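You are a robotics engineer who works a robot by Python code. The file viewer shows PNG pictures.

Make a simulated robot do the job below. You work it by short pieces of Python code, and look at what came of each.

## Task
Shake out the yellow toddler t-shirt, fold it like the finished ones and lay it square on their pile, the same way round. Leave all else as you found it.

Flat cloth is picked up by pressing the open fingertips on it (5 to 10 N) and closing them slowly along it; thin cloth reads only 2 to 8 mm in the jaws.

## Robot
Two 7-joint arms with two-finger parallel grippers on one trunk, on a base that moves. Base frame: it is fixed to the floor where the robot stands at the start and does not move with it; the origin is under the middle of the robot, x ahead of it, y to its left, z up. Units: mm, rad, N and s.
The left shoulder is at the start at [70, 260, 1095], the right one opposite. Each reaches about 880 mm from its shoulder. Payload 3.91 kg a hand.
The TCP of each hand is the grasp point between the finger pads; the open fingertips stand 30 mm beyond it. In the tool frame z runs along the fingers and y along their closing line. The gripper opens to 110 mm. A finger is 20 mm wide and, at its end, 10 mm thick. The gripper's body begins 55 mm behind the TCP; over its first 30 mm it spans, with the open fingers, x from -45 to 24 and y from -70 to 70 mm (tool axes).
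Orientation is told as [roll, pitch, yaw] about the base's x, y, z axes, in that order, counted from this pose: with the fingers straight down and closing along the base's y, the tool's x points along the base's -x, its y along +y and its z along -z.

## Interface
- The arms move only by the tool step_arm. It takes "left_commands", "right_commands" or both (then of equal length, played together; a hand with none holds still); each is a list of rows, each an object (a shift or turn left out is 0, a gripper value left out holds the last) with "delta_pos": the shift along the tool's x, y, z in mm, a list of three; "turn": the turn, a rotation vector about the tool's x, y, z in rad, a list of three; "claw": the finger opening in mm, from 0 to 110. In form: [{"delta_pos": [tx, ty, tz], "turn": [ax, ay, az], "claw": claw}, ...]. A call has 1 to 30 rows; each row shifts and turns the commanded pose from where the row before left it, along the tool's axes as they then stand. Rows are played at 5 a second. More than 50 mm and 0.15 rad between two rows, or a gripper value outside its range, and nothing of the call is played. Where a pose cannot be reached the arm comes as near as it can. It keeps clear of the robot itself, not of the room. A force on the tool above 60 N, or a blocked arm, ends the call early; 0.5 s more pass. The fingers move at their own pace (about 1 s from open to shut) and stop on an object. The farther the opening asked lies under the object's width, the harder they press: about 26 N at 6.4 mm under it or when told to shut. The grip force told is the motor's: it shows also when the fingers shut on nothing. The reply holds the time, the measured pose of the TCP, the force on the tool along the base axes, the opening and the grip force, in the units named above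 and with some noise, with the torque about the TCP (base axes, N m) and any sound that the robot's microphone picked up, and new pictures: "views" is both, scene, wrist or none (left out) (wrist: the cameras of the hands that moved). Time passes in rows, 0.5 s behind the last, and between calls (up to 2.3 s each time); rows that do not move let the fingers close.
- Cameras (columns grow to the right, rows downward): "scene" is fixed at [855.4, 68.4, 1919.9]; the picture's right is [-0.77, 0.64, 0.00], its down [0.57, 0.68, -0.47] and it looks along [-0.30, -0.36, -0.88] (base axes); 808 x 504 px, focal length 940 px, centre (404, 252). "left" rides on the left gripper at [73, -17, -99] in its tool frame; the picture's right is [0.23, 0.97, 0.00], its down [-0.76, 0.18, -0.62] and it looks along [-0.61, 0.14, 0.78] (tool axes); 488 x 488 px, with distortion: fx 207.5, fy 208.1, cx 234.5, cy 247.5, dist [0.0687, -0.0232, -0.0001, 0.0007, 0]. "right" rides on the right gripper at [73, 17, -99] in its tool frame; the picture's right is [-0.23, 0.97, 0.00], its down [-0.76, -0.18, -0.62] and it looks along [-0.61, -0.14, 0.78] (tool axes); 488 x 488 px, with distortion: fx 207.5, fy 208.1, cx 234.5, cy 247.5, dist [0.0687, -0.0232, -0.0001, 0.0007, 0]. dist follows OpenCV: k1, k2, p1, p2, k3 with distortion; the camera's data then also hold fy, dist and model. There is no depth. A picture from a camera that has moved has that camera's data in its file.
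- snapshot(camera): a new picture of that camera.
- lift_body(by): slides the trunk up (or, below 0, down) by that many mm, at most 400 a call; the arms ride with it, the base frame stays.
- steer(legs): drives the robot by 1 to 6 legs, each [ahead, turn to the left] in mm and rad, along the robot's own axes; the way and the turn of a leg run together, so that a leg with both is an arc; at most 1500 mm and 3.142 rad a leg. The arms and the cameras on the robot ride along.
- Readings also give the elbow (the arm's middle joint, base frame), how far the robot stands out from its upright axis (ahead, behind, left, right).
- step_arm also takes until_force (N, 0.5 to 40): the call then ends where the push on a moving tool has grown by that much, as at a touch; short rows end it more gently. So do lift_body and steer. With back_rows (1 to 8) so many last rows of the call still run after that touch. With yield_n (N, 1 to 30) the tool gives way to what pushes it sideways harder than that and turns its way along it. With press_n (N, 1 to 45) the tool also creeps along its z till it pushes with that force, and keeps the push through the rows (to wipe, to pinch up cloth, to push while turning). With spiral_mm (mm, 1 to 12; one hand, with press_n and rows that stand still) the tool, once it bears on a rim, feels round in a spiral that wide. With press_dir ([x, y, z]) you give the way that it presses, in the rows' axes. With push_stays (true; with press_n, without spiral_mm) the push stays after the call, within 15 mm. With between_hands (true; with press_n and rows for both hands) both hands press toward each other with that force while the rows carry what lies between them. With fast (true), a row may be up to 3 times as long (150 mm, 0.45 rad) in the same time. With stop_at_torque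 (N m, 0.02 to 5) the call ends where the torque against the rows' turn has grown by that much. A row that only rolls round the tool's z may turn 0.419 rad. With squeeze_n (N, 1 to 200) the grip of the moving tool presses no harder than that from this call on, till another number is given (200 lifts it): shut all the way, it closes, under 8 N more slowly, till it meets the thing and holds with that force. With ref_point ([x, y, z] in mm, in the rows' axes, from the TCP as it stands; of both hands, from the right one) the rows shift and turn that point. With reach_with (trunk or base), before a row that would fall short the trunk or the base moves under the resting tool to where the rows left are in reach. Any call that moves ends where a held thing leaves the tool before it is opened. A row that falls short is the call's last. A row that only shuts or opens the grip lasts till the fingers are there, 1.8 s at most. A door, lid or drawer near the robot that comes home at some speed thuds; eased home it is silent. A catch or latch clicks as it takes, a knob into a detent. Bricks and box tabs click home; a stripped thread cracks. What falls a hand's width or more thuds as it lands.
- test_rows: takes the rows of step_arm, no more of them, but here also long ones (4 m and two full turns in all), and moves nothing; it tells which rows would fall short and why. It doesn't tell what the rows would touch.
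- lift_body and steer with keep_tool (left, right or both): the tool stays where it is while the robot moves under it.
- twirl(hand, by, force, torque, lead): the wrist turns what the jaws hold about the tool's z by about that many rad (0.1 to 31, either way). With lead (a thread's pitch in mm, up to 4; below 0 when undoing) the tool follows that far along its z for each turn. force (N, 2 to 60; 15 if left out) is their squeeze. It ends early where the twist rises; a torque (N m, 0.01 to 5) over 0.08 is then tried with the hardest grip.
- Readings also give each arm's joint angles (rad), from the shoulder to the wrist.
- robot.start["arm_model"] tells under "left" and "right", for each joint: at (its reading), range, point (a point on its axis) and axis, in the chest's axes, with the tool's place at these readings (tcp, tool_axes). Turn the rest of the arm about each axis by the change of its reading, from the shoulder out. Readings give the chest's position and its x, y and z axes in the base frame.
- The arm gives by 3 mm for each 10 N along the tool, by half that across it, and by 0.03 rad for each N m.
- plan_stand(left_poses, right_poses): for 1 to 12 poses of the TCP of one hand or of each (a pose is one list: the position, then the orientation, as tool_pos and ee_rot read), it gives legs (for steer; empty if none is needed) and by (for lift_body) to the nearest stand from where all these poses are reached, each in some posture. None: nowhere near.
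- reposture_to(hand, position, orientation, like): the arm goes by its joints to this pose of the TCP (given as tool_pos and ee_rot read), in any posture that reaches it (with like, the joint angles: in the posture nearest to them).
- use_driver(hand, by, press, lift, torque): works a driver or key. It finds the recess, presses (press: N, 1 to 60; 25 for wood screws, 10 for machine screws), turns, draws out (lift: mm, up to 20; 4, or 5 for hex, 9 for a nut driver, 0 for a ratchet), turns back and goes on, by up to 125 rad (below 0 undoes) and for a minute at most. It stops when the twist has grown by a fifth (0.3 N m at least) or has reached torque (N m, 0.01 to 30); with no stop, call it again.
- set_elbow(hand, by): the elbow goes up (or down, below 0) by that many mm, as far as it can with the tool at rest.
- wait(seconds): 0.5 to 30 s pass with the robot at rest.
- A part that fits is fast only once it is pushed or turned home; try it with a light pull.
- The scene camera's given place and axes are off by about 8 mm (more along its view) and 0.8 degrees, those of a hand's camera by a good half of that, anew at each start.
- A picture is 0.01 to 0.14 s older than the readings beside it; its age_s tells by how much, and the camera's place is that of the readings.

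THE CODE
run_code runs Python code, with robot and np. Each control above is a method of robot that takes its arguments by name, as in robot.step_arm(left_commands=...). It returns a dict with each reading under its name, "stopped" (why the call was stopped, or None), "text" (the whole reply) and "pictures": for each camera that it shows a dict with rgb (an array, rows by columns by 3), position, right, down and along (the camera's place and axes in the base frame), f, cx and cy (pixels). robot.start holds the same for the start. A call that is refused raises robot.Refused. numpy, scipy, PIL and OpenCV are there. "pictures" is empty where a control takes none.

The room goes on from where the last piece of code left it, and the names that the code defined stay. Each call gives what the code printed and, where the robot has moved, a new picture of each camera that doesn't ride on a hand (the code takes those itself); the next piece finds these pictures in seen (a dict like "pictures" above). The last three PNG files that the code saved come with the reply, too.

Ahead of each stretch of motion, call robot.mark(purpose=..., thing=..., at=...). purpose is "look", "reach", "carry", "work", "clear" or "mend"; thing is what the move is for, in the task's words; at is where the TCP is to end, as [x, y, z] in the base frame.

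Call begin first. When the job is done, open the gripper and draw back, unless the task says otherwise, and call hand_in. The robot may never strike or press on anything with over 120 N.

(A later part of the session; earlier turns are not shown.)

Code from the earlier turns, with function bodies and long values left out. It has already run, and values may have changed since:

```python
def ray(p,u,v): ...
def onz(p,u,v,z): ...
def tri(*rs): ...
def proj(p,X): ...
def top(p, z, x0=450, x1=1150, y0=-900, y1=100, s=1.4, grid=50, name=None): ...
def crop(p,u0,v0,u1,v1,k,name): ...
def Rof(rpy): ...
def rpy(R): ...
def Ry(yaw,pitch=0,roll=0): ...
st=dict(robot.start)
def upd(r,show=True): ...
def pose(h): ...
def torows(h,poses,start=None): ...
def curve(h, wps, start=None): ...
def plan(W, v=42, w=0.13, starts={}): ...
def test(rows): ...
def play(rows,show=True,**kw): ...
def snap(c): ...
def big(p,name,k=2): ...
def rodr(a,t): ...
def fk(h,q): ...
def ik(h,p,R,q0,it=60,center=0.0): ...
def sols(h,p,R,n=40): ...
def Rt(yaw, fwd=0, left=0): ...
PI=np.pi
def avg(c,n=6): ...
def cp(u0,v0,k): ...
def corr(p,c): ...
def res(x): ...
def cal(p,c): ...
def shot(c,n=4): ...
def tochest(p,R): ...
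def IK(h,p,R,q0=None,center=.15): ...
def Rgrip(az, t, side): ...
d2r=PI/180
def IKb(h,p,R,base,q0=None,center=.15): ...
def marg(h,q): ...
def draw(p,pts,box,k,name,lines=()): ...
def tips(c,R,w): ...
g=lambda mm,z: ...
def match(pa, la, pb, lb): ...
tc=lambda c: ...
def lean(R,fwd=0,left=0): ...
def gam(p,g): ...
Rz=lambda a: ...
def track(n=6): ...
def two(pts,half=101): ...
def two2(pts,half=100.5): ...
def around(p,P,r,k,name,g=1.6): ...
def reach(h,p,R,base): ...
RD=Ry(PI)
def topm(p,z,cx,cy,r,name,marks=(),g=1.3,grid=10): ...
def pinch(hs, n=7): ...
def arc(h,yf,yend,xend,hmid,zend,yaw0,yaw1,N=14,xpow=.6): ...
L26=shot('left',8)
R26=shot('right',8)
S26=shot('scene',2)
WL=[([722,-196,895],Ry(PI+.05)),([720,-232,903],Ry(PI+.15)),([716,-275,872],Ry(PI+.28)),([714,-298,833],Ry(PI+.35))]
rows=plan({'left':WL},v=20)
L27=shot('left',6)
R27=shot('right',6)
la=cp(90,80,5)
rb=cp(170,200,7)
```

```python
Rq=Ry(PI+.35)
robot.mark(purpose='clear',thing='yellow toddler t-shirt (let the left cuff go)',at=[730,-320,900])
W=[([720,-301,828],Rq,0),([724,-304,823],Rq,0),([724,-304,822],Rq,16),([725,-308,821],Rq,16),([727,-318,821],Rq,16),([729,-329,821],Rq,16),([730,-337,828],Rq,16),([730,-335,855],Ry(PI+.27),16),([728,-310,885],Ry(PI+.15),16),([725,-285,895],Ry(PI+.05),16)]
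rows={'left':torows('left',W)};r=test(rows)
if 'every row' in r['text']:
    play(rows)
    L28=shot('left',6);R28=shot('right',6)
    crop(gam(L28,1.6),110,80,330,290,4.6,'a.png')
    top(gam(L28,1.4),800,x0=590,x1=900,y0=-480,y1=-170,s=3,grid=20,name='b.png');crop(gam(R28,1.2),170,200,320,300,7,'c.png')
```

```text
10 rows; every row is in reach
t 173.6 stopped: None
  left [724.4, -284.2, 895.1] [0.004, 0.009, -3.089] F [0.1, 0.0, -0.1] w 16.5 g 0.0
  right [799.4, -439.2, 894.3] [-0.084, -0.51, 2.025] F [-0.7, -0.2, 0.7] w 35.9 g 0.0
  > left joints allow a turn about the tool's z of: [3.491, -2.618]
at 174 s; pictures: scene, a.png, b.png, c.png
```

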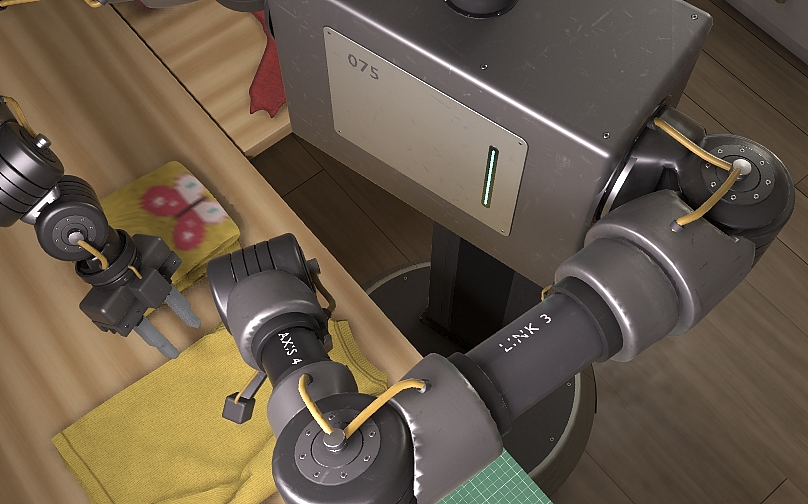

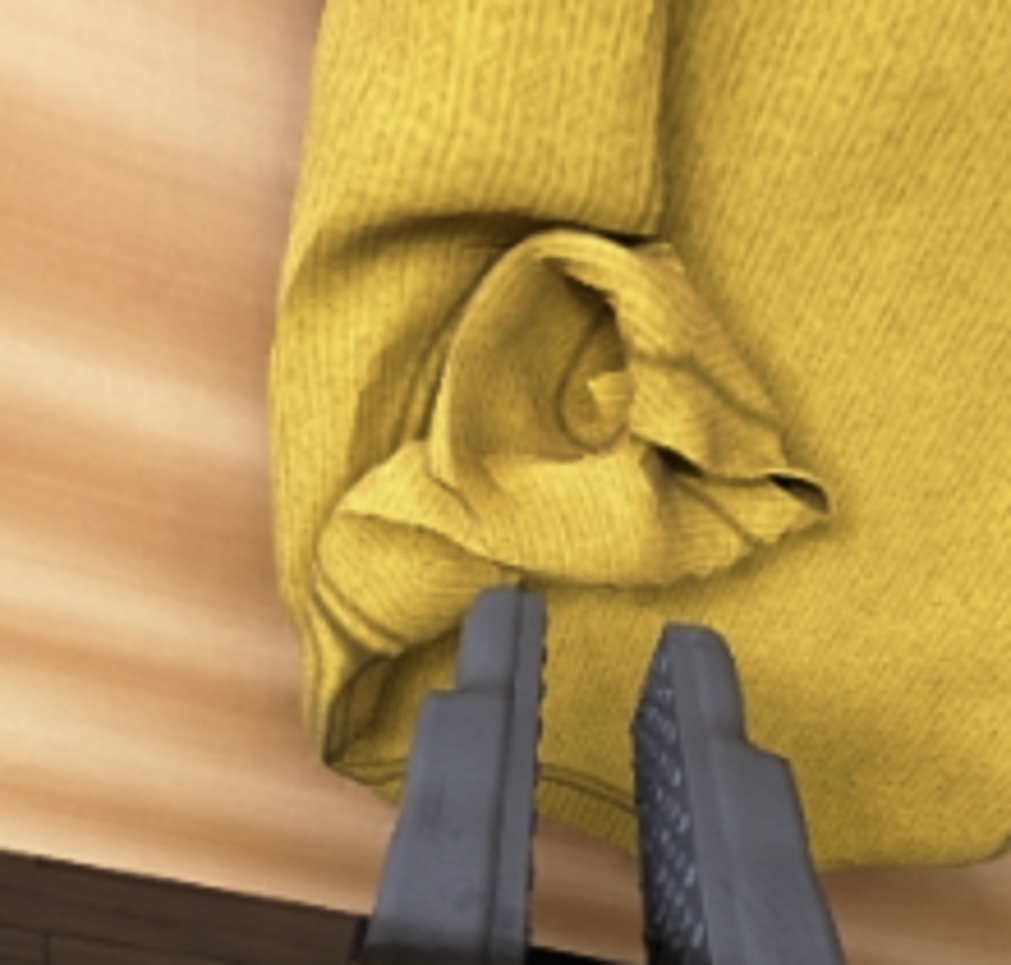

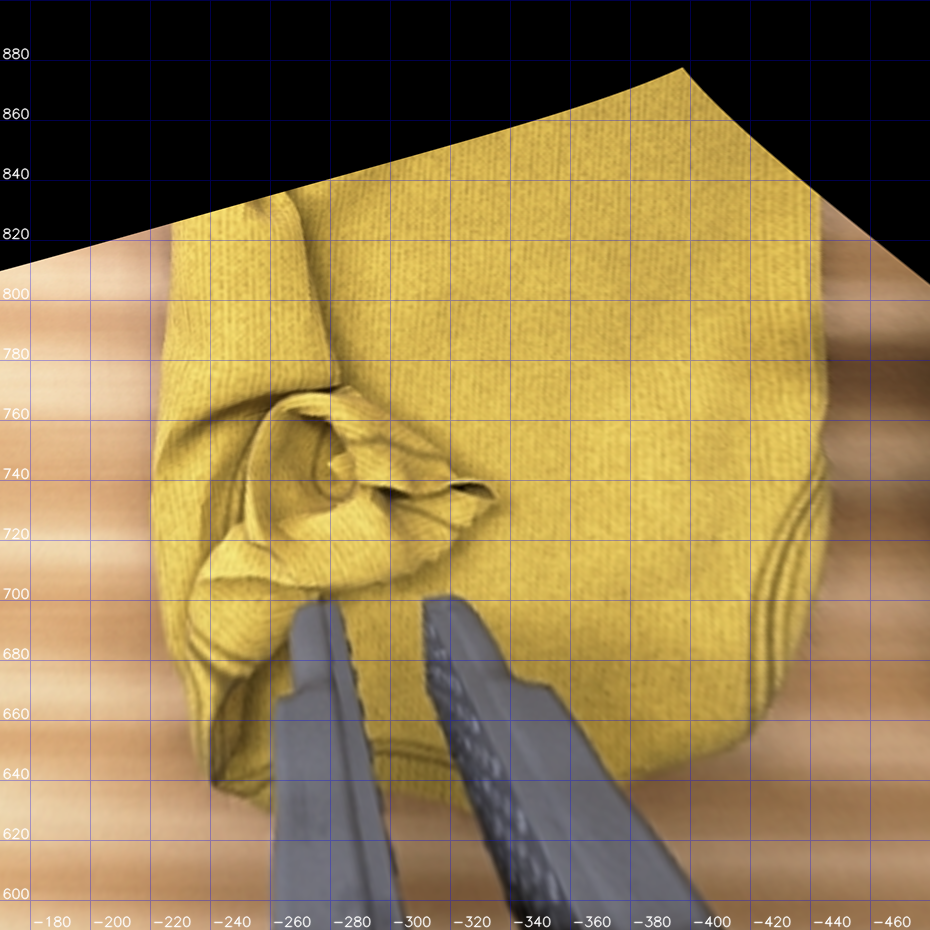

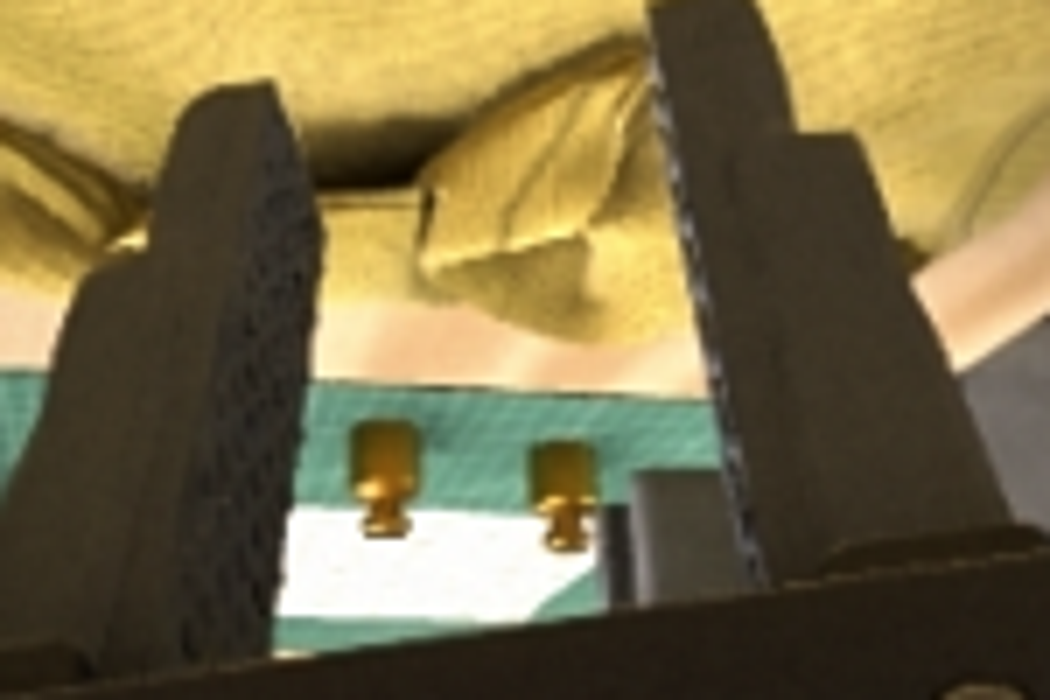

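```python
def pat(h,x,y,R,w,zup=822,n=4,via=()):
    play(plan({h:list(via)+[([x,y,zup+30],R,w),([x,y,797+30],R,w)]},v=26),show=False)
    return upd(robot.step_arm(**{h+'_commands':[{'delta_pos':[0,0,4]}]*4},until_force=n))
robot.mark(purpose='mend',thing='yellow toddler t-shirt (pat the left sleeve flat)',at=[749,-270,818])
pat('left',749,-270,RD,24,zup=828)
pl,Rl=pose('left')
pat('left',703,-253,RD,6,zup=824,via=[(pl+[-6,2,30],RD,24)])
pl,Rl=pose('left')
play(plan({'left':[(pl+[3,-3,35],RD,20),([735,-280,895],RD,30)]},v=30))
L29=shot('left',6);R29=shot('right',6)
crop(gam(L29,1.6),110,80,330,290,4.6,'a.png');crop(gam(R29,1.2),170,200,320,300,7,'c.png')
```

```text
t 176.3 stopped: stopped in row 4 (left hand): the force on the tool changed by as much as was asked; the commanded pose now lies on the row's line, as far along as the tool got
  left [749.0, -270.1, 817.0] [0.0, -0.005, -3.14] F [-0.4, 0.5, 3.0] w 24.3 g 0.0
  right [799.2, -439.2, 894.3] [-0.084, -0.51, 2.025] F [-0.5, -0.2, 0.8] w 35.9 g 0.1
  > left joints allow a turn about the tool's z of: [3.316, -2.967]
  > stopped in row 4 (left hand): the force on the tool changed by as much as was asked; the commanded pose now lies on the row's line, as far along as the tool got
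t 179.1 stopped: stopped in row 4 (left hand): the force on the tool changed by as much as was asked; the commanded pose now lies on the row's line, as far along as the tool got
  left [703.2, -252.9, 816.8] [-0.004, -0.002, -3.14] F [-0.4, 0.3, 2.2] w 5.1 g 0.5
  right [799.4, -439.2, 894.2] [-0.084, -0.51, 2.025] F [-0.1, -0.2, 0.5] w 35.9 g 0.2
  > left joints allow a turn about the tool's z of: [3.316, -2.793]
  > stopped in row 4 (left hand): the force on the tool changed by as much as was asked; the commanded pose now lies on the row's line, as far along as the tool got
t 180.7 stopped: None
  left [734.4, -280.1, 894.5] [0.002, 0.004, -3.14] F [-0.3, -0.1, 0.4] w 30.0 g 0.2
  right [799.3, -439.4, 894.3] [-0.084, -0.51, 2.025] F [0.0, -0.4, 0.7] w 35.9 g 0.0
  > left joints allow a turn about the tool's z of: [3.316, -2.618]
at 181 s; pictures: scene, a.png, c.png
```

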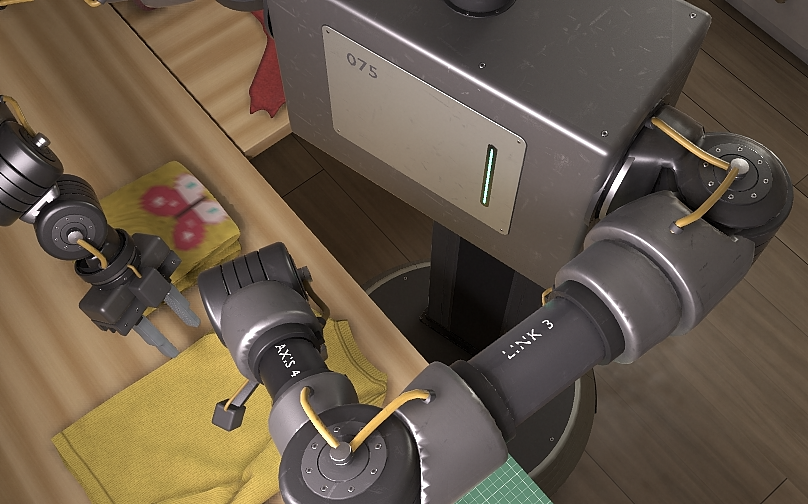

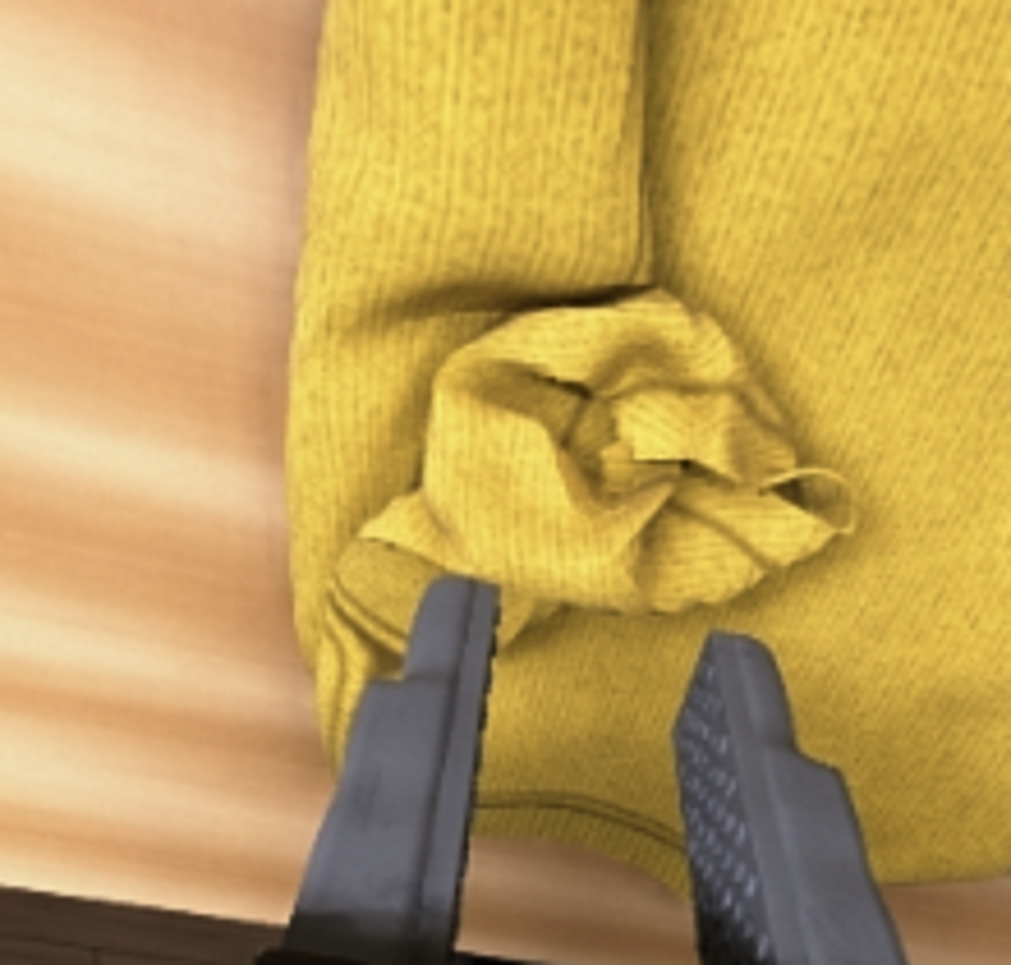

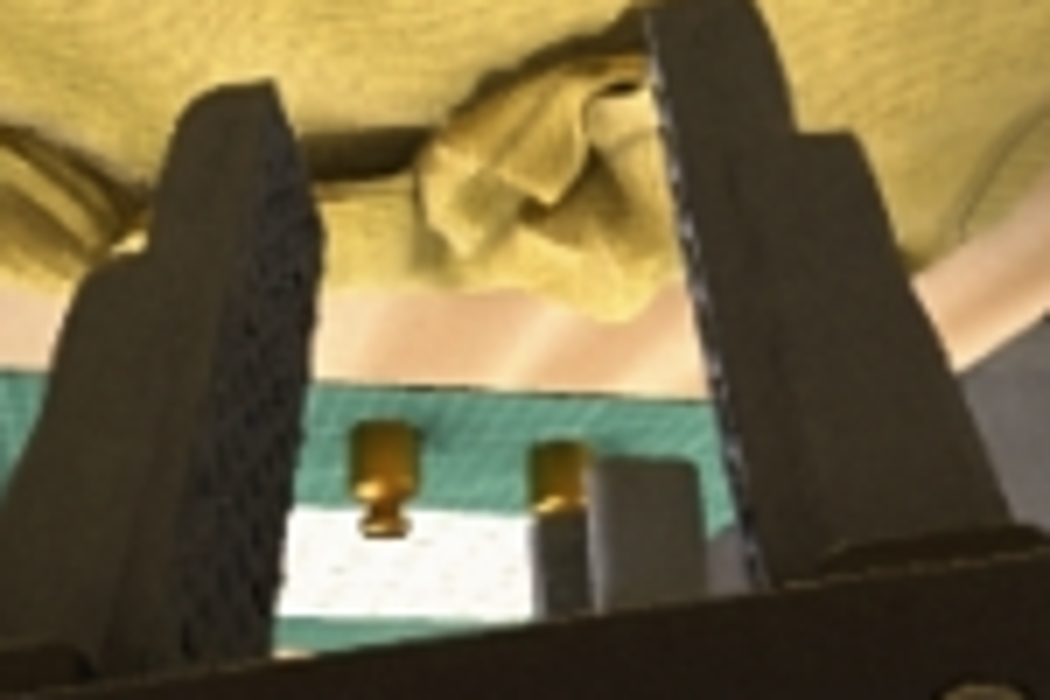

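```python
la=cp(110,80,4.6);rb=cp(170,200,7)
for n,a,b in[('peak',(545,430),(615,322)),('peak2',(440,385),(615,322)),('armpit',(655,290),(460,255)),('nub',(635,460),(555,205)),('nub2',(615,405),(555,205)),('band',(690,460),(585,150)),('tipc',(795,470),(585,100))]:
    print(n,tri(ray(L29,*la(*a)),ray(R29,*rb(*b))))
L29=shot('left',16);R29=shot('right',16)
crop(gam(L29,2),175,130,305,230,8,'a.png');crop(gam(R29,1.5),215,195,280,255,15,'c.png')
```

```text
peak (array([ 739.3 , -271.28,  820.12]), [np.float64(12.006868745552248), np.float64(12.006868745552183)])
peak2 (array([ 736.26, -252.08,  811.68]), [np.float64(15.637609695648067), np.float64(15.637609695648267)])
armpit (array([ 770.41, -283.25,  814.19]), [np.float64(5.77004827820775), np.float64(5.770048278207747)])
nub (array([ 744.67, -287.99,  804.2 ]), [np.float64(0.06786148747925573), np.float64(0.06786148747927177)])
nub2 (array([ 747.77, -282.75,  800.32]), [np.float64(4.747055897529391), np.float64(4.747055897529698)])
band (array([ 742.96, -300.28,  797.09]), [np.float64(1.547459549051922), np.float64(1.5474595490520682)])
tipc (array([ 747.89, -321.11,  798.76]), [np.float64(0.04154435674774463), np.float64(0.04154435674741166)])
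at 181 s; pictures: a.png, c.png
```

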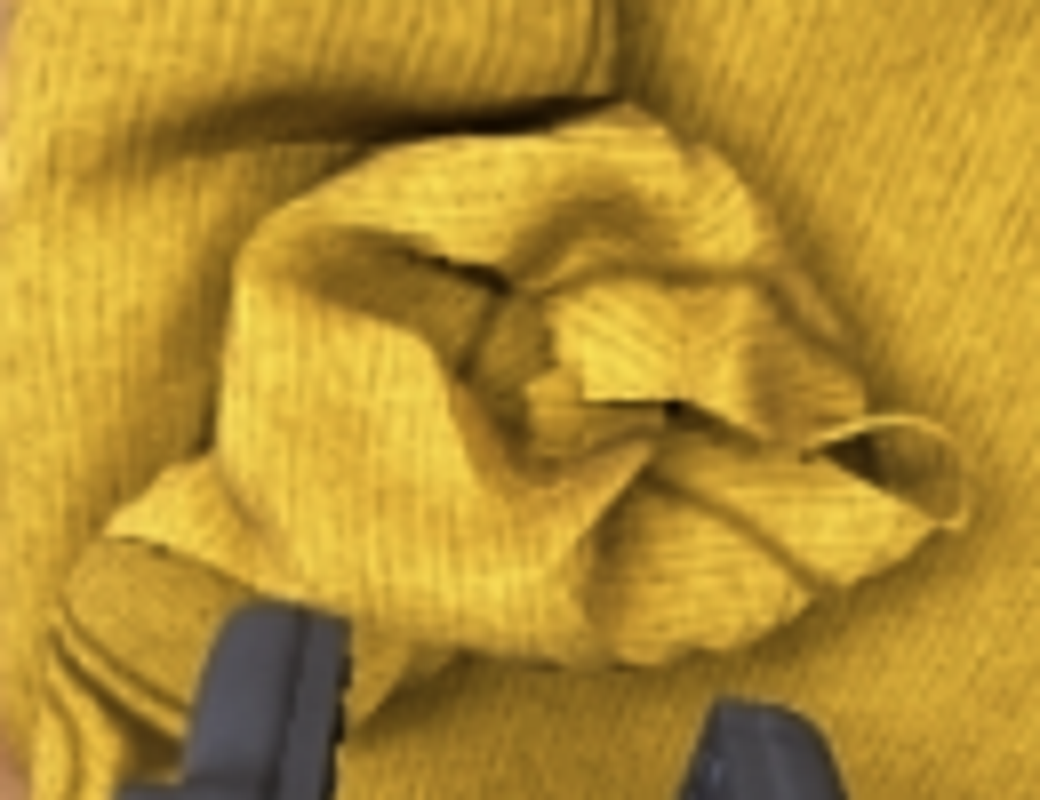

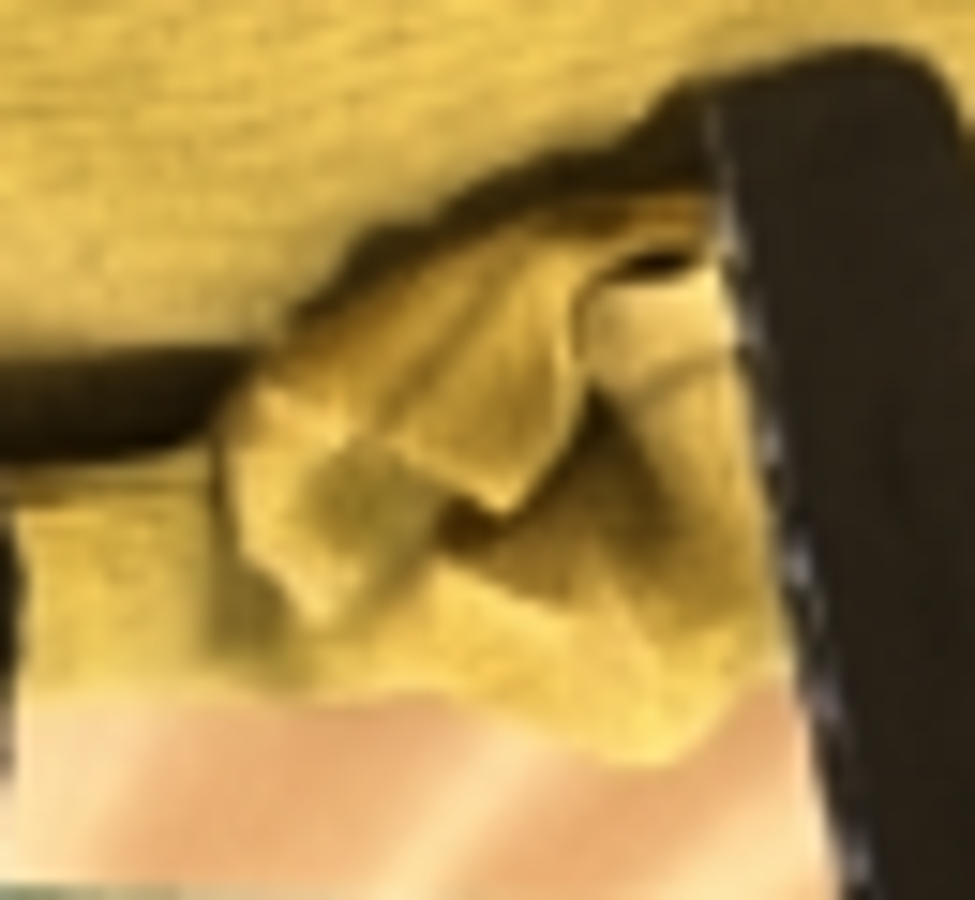

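```python
robot.mark(purpose='reach',thing='yellow toddler t-shirt (right sleeve and hem corner)',at=[700,-443,870])
upd(robot.steer(legs=[[0,-0.46]])); print(st['robot x, y, heading'],st['right_elbow'])
rows=plan({'left':[([860,-425,905],RD,36),([978,-453,865],Ry(PI-.04),36)],'right':[([700,-510,900],lean(Ry(135*d2r),0,.15),42),([700,-443,870],Ry(PI-.15),42)]},v=38); r=test(rows)
if 'every row' in r['text']:
    play(rows)
    L30=shot('left');R30=shot('right')
    topm(L30,786,975,-450,60,'a.png',tips(np.array([978,-453,788]),Ry(PI-.04),36))
    topm(R30,795,710,-430,80,'b.png',tips(np.array([700,-443,788]),Ry(PI-.15),42));big(R30,'r.png')
```

```text
t 182.8 stopped: None
  left [724.1, -431.8, 894.8] [0.004, 0.005, 2.676] F [-0.4, 0.1, 0.3] w 30.0 g 0.1
  right [712.0, -604.0, 894.1] [-0.084, -0.51, 1.565] F [-0.4, -0.4, 0.3] w 35.9 g 0.0
[405.2, -338.1, -0.196] [596.0, -938.0, 1190.0]
12 rows; every row is in reach
t 185.9 stopped: None
  left [977.9, -452.8, 865.2] [0.0, 0.0, 3.105] F [-0.1, -0.2, 0.5] w 36.2 g 0.1
  right [699.8, -442.0, 869.7] [-0.002, 0.002, 2.997] F [-0.5, -0.3, 0.1] w 41.9 g 0.1
  > left joints allow a turn about the tool's z of: [3.142, -3.491]
  > right joints allow a turn about the tool's z of: [2.443, -3.491]
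at 186 s; pictures: scene, a.png, b.png, r.png
```

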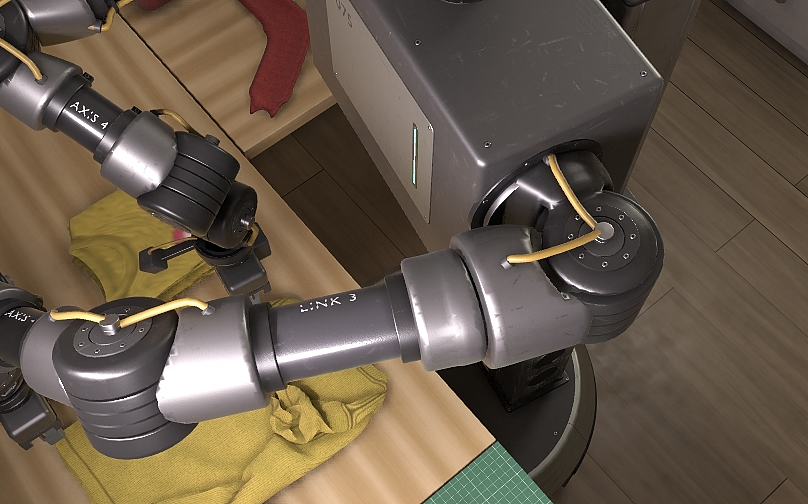

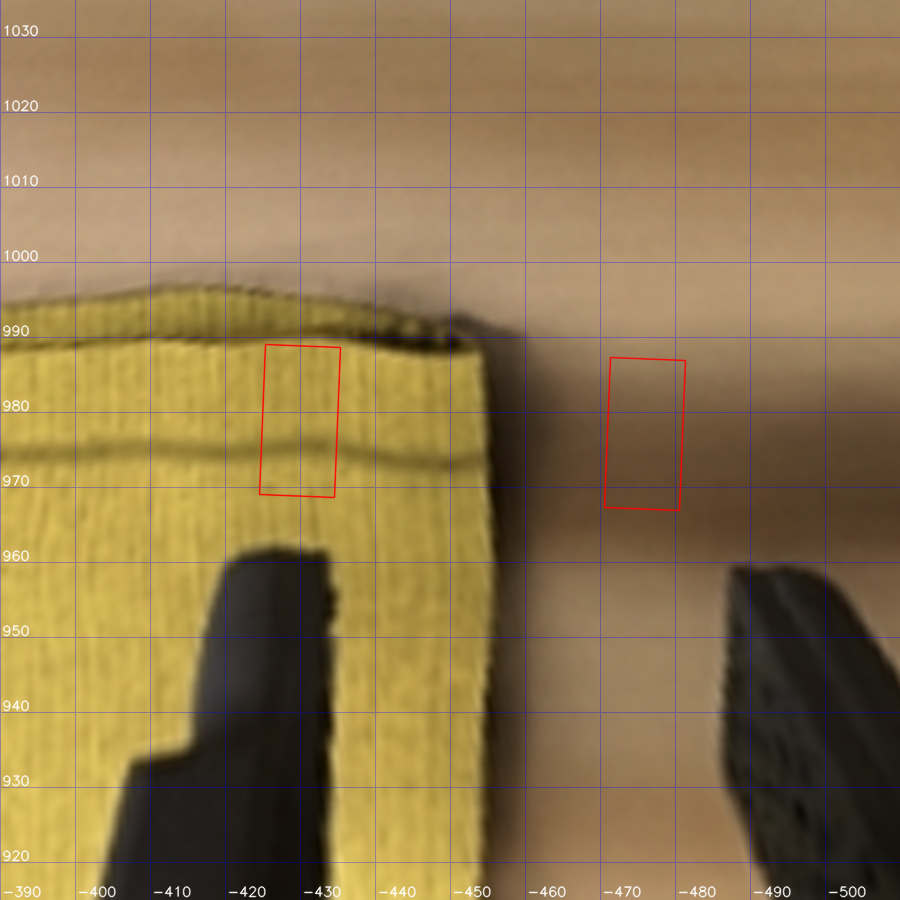

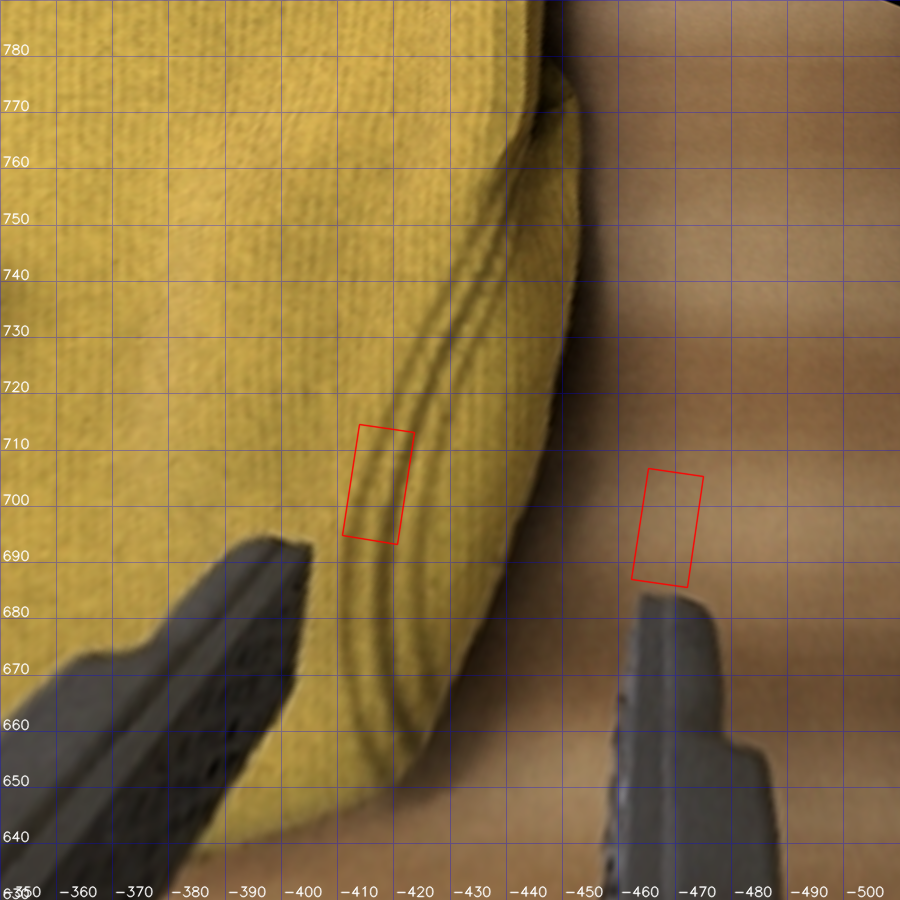

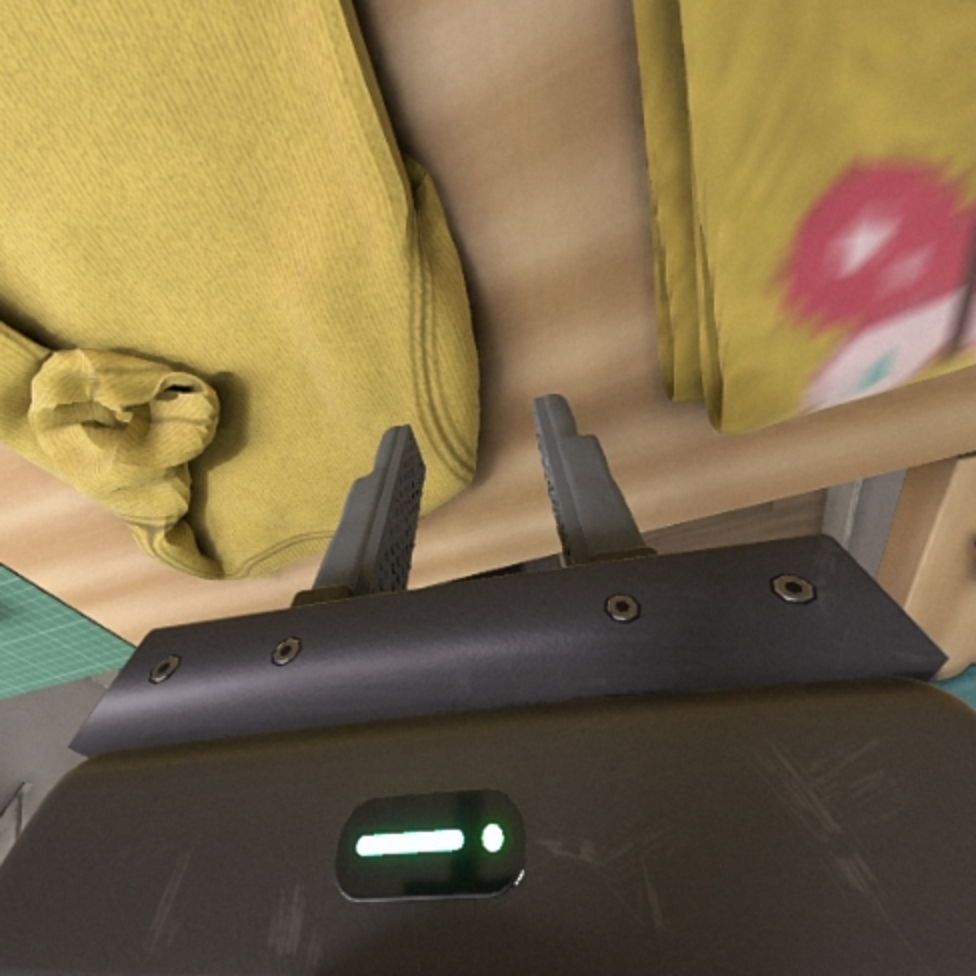

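```python
robot.mark(purpose='reach',thing='yellow toddler t-shirt (right sleeve and hem corner)',at=[711.7,-438.2,825])
rows=plan({'left':[([977,-446,842],Ry(PI-.02),32),([977,-446,822],Ry(PI-.02),32)],'right':[([711,-438,845],Ry(PI-.22),40),([711.7,-438.2,824],Ry(PI-.22),40)]},v=18)
play(rows)
robot.mark(purpose='work',thing='yellow toddler t-shirt (pinch right sleeve and hem corner)',at=[714,-425,815])
pinch({'left':(32,-12),'right':(40,-14)})
L31=shot('left',2);R31=shot('right',2);crop(L31,150,120,340,310,5,'a.png');crop(R31,150,120,340,310,5,'b.png')
```

```text
t 187.2 stopped: None
  left [977.5, -445.6, 821.9] [0.0, 0.0, 3.115] F [0.1, -0.1, 0.4] w 32.1 g 0.0
  right [711.5, -438.7, 824.1] [0.003, -0.002, 2.918] F [-0.4, 0.2, 0.2] w 41.9 g 0.1
  > left joints allow a turn about the tool's z of: [3.142, -3.665]
  > right joints allow a turn about the tool's z of: [2.443, -3.665]
t 190.0 stopped: None
  left [976.8, -435.2, 812.3] [0.003, 0.002, 3.114] F [-0.4, -1.2, 7.9] w 4.3 g 3.2
  right [714.6, -426.1, 814.8] [0.002, 0.002, 2.918] F [-0.4, -0.8, 6.4] w 3.0 g 26.6
  > left joints allow a turn about the tool's z of: [3.142, -3.665]
  > right joints allow a turn about the tool's z of: [2.443, -3.665]
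at 190 s; pictures: scene, a.png, b.png
```

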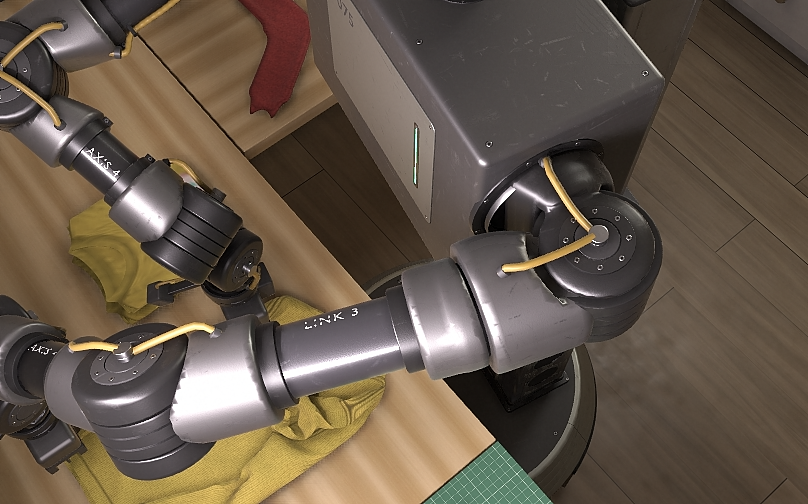

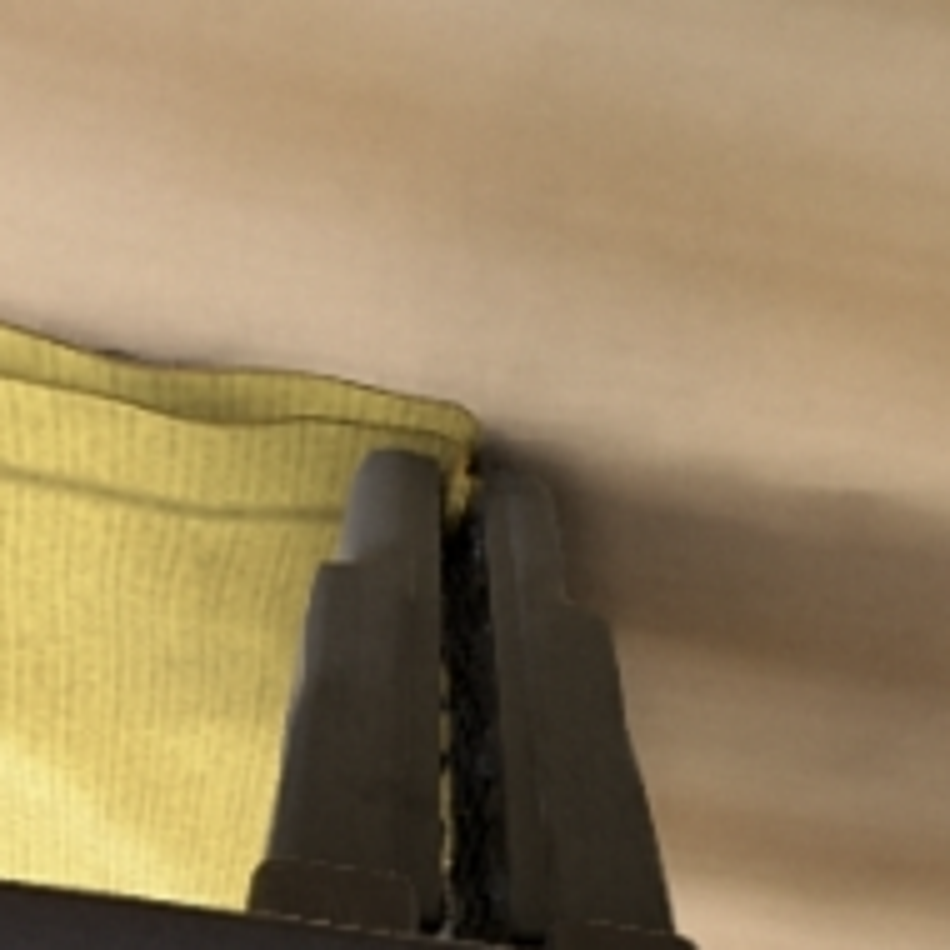

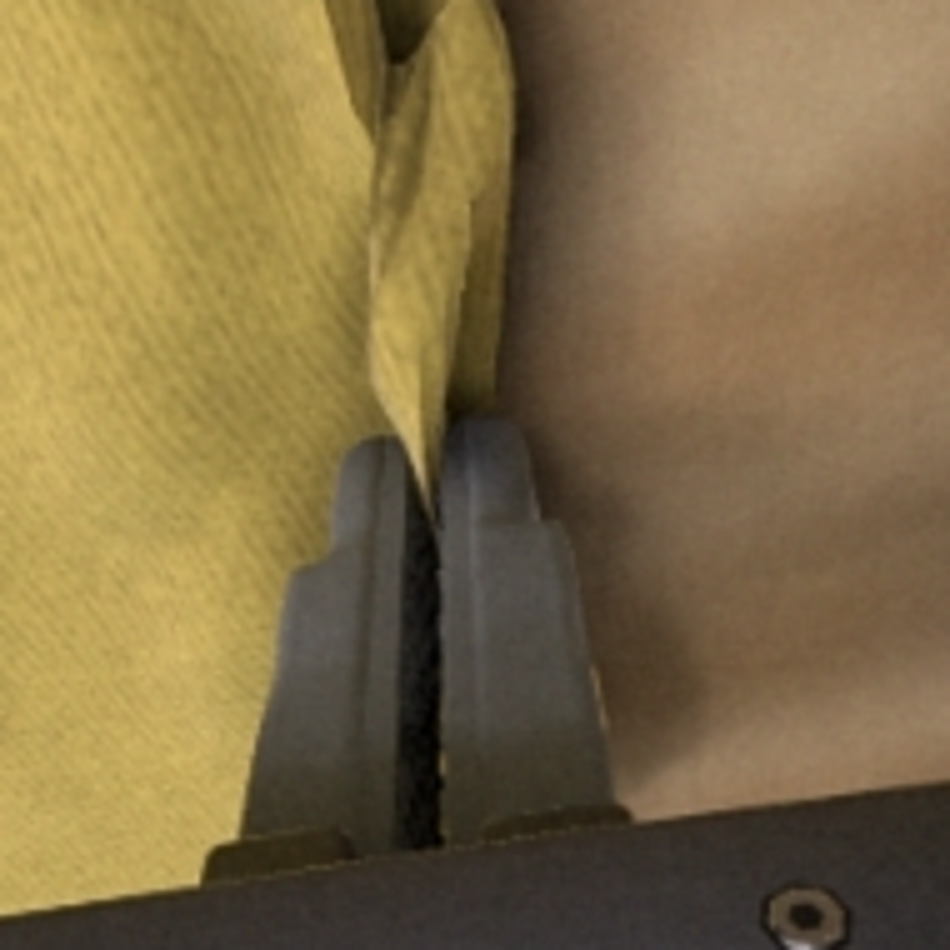

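```python
import inspect
print(pose('left'),pose('right'))
p=shot('scene',4); big(p,'s.png')
pl=shot('left',3); big(pl,'l.png'); pr=shot('right',3); big(pr,'r.png')
```

```text
(array([ 976.8, -435.2,  812.3]), array([[ 1.  , -0.03,  0.  ],
       [-0.03, -1.  , -0.  ],
       [ 0.  ,  0.  , -1.  ]])) (array([ 714.6, -426.1,  814.8]), array([[ 0.98, -0.22,  0.  ],
       [-0.22, -0.98, -0.  ],
       [ 0.  ,  0.  , -1.  ]]))
at 190 s; pictures: s.png, l.png, r.png
```

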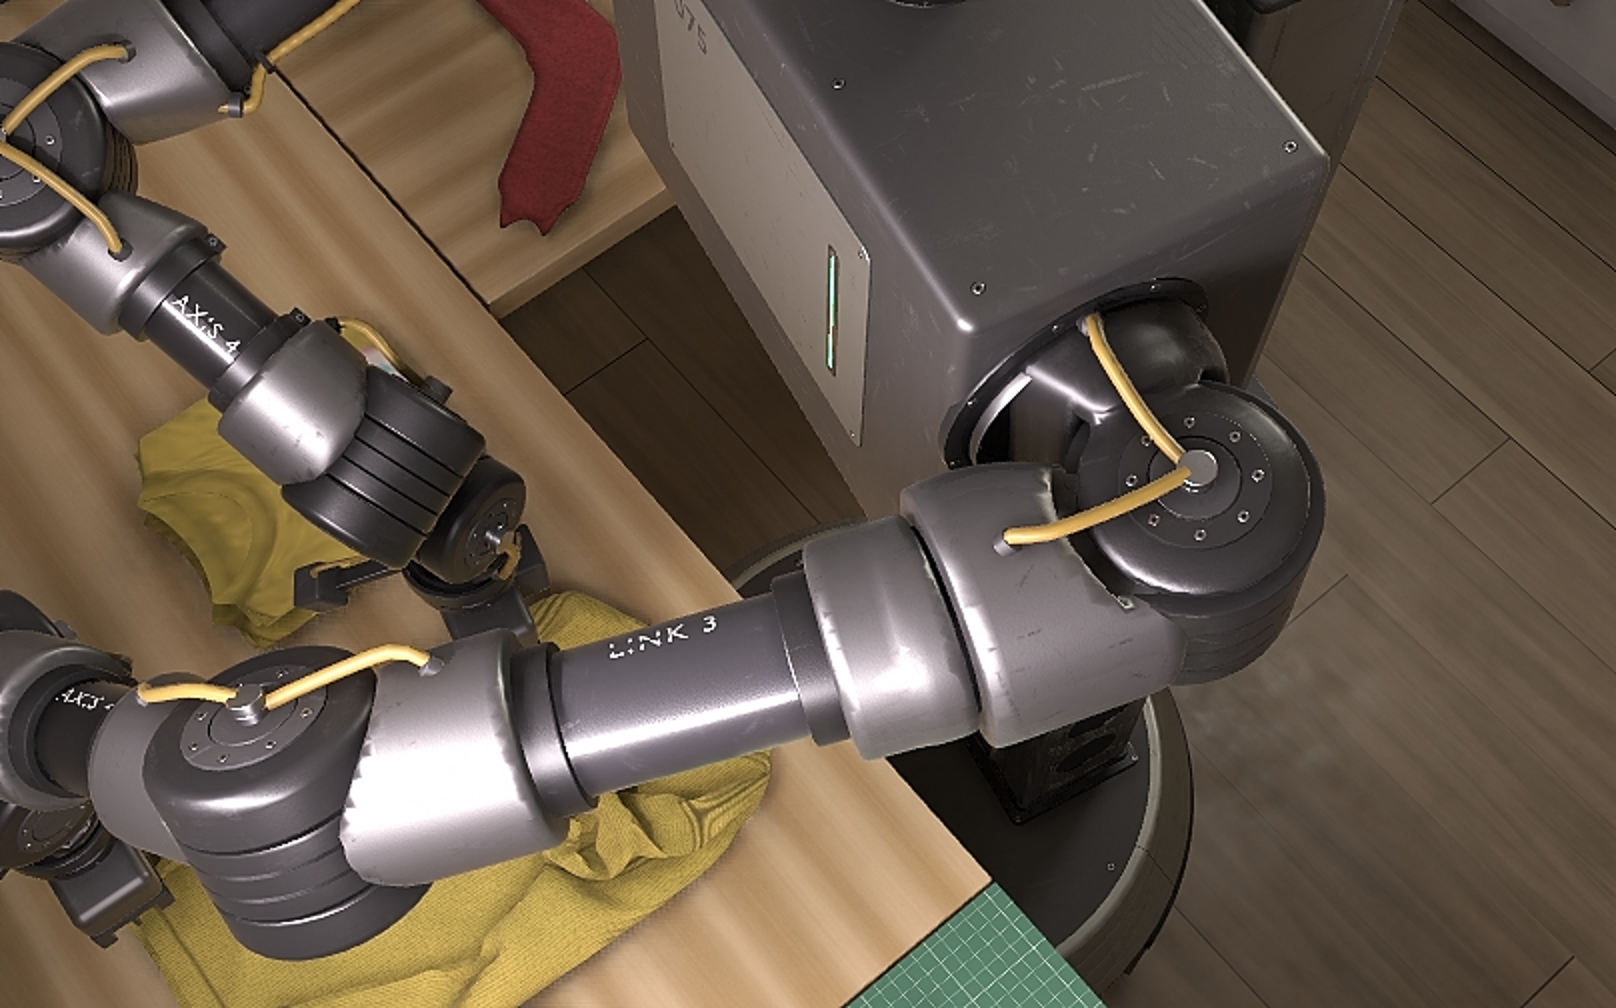

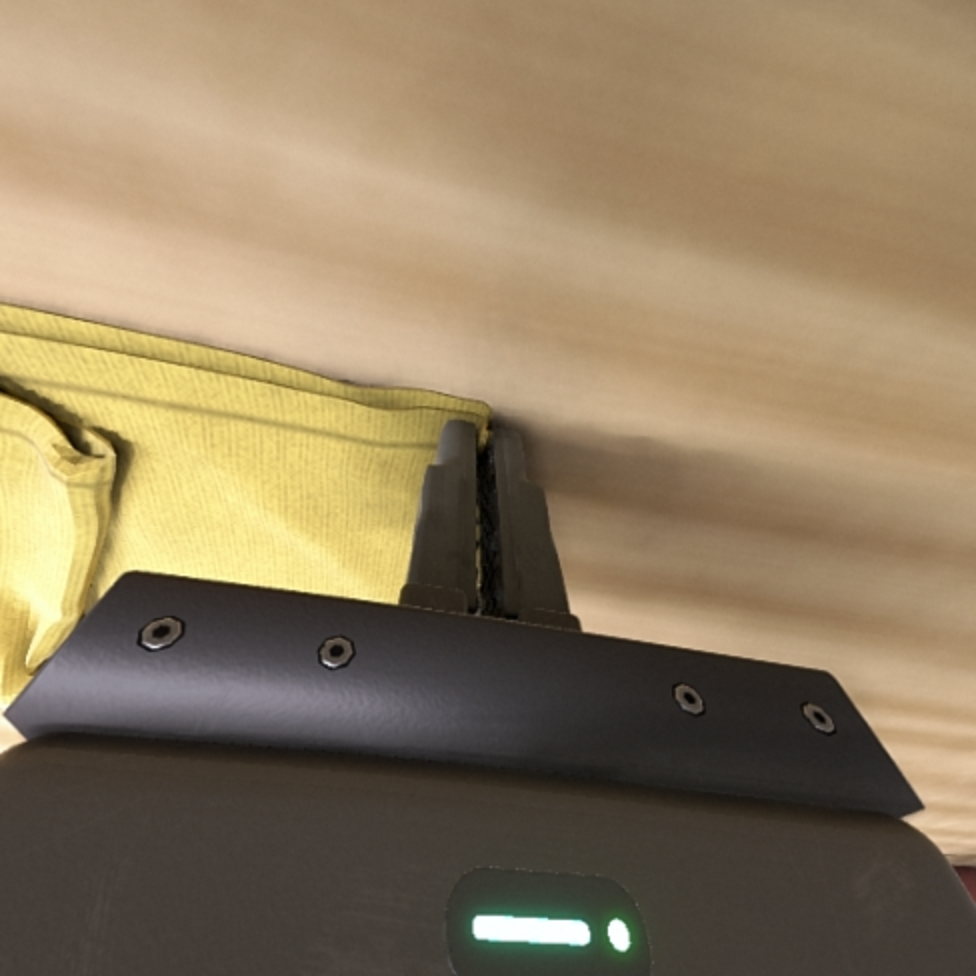

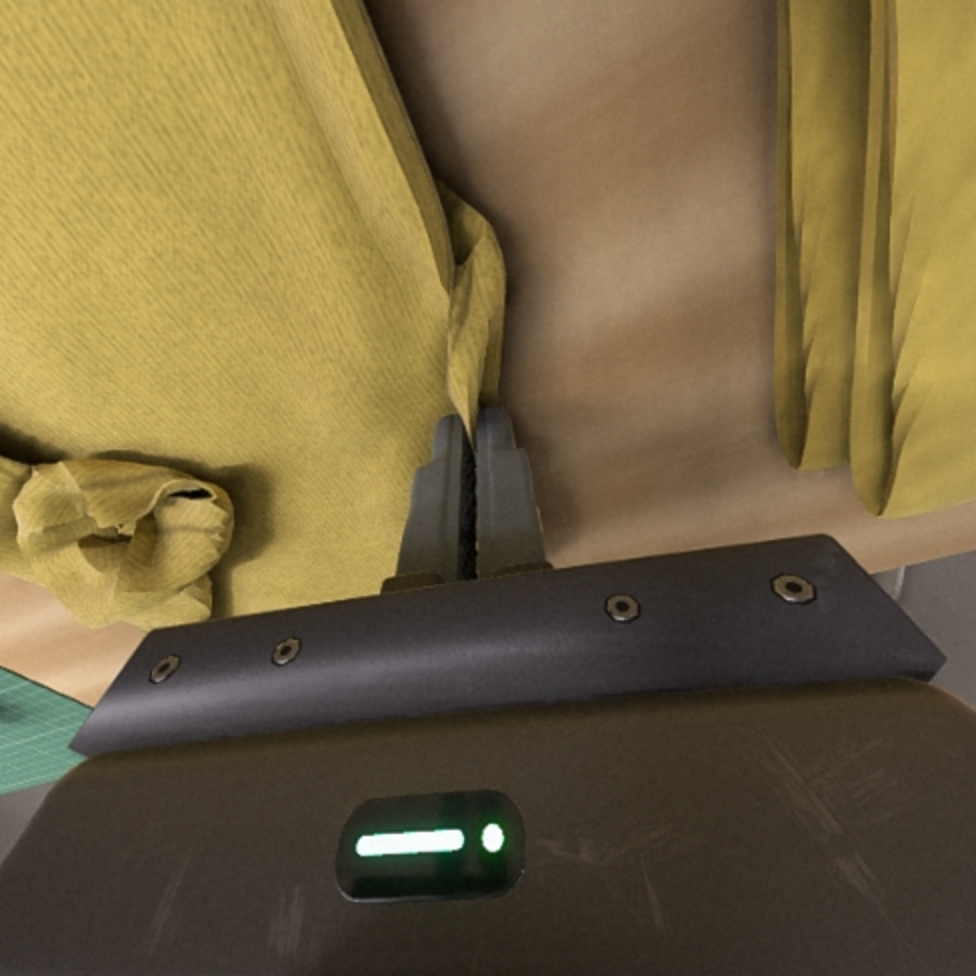

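```python
AL=arc('left',-397,-377,977,32,801,PI-0.02,PI-0.02,N=16)
AR=arc('right',-388,-373,712,72,804,PI-0.22,PI-0.02,N=16)
for a,b in zip(AL,AR): print(a[0].round(0),b[0].round(0))
rows={'left':torows('left',AL),'right':torows('right',AR)}
r=test(rows); print(r['text'][:300] if isinstance(r,dict) else r)
robot.mark(purpose='work',thing='yellow toddler t-shirt: fold its right side in',at=[712,-373,834])
play({h:x[:8] for h,x in rows.items()})
pl=shot('left',3); big(pl,'l.png'); pr=shot('right',3); big(pr,'r.png')
```

```text
[ 977. -435.  816.] [ 714. -426.  823.]
[ 977. -434.  820.] [ 714. -425.  832.]
[ 977. -432.  824.] [ 714. -423.  843.]
[ 977. -428.  829.] [ 714. -419.  855.]
[ 977. -422.  834.] [ 713. -413.  866.]
[ 977. -415.  839.] [ 713. -406.  876.]
[ 977. -407.  842.] [ 713. -397.  883.]
[ 977. -397.  844.] [ 713. -388.  887.]
[ 977. -392.  845.] [ 713. -384.  886.]
[ 977. -387.  845.] [ 713. -381.  882.]
[ 977. -384.  843.] [ 712. -378.  875.]
[ 977. -381.  841.] [ 712. -376.  867.]
[ 977. -379.  838.] [ 712. -374.  857.]
[ 977. -378.  835.] [ 712. -373.  848.]
[ 977. -377.  833.] [ 712. -373.  840.]
[ 977. -377.  831.] [ 712. -373.  834.]
16 rows; every row is in reach
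every row is in reach
t 192.8 stopped: None
  left [977.4, -394.7, 840.2] [-0.002, -0.005, 3.121] F [-0.5, -0.2, 0.3] w 2.7 g 26.0
  right [713.4, -387.7, 884.3] [-0.002, -0.004, 3.021] F [-0.1, 0.2, -0.1] w 3.0 g 25.6
  > left joints allow a turn about the tool's z of: [3.142, -3.316]
  > right joints allow a turn about the tool's z of: [2.443, -3.665]
at 193 s; pictures: scene, l.png, r.png
```

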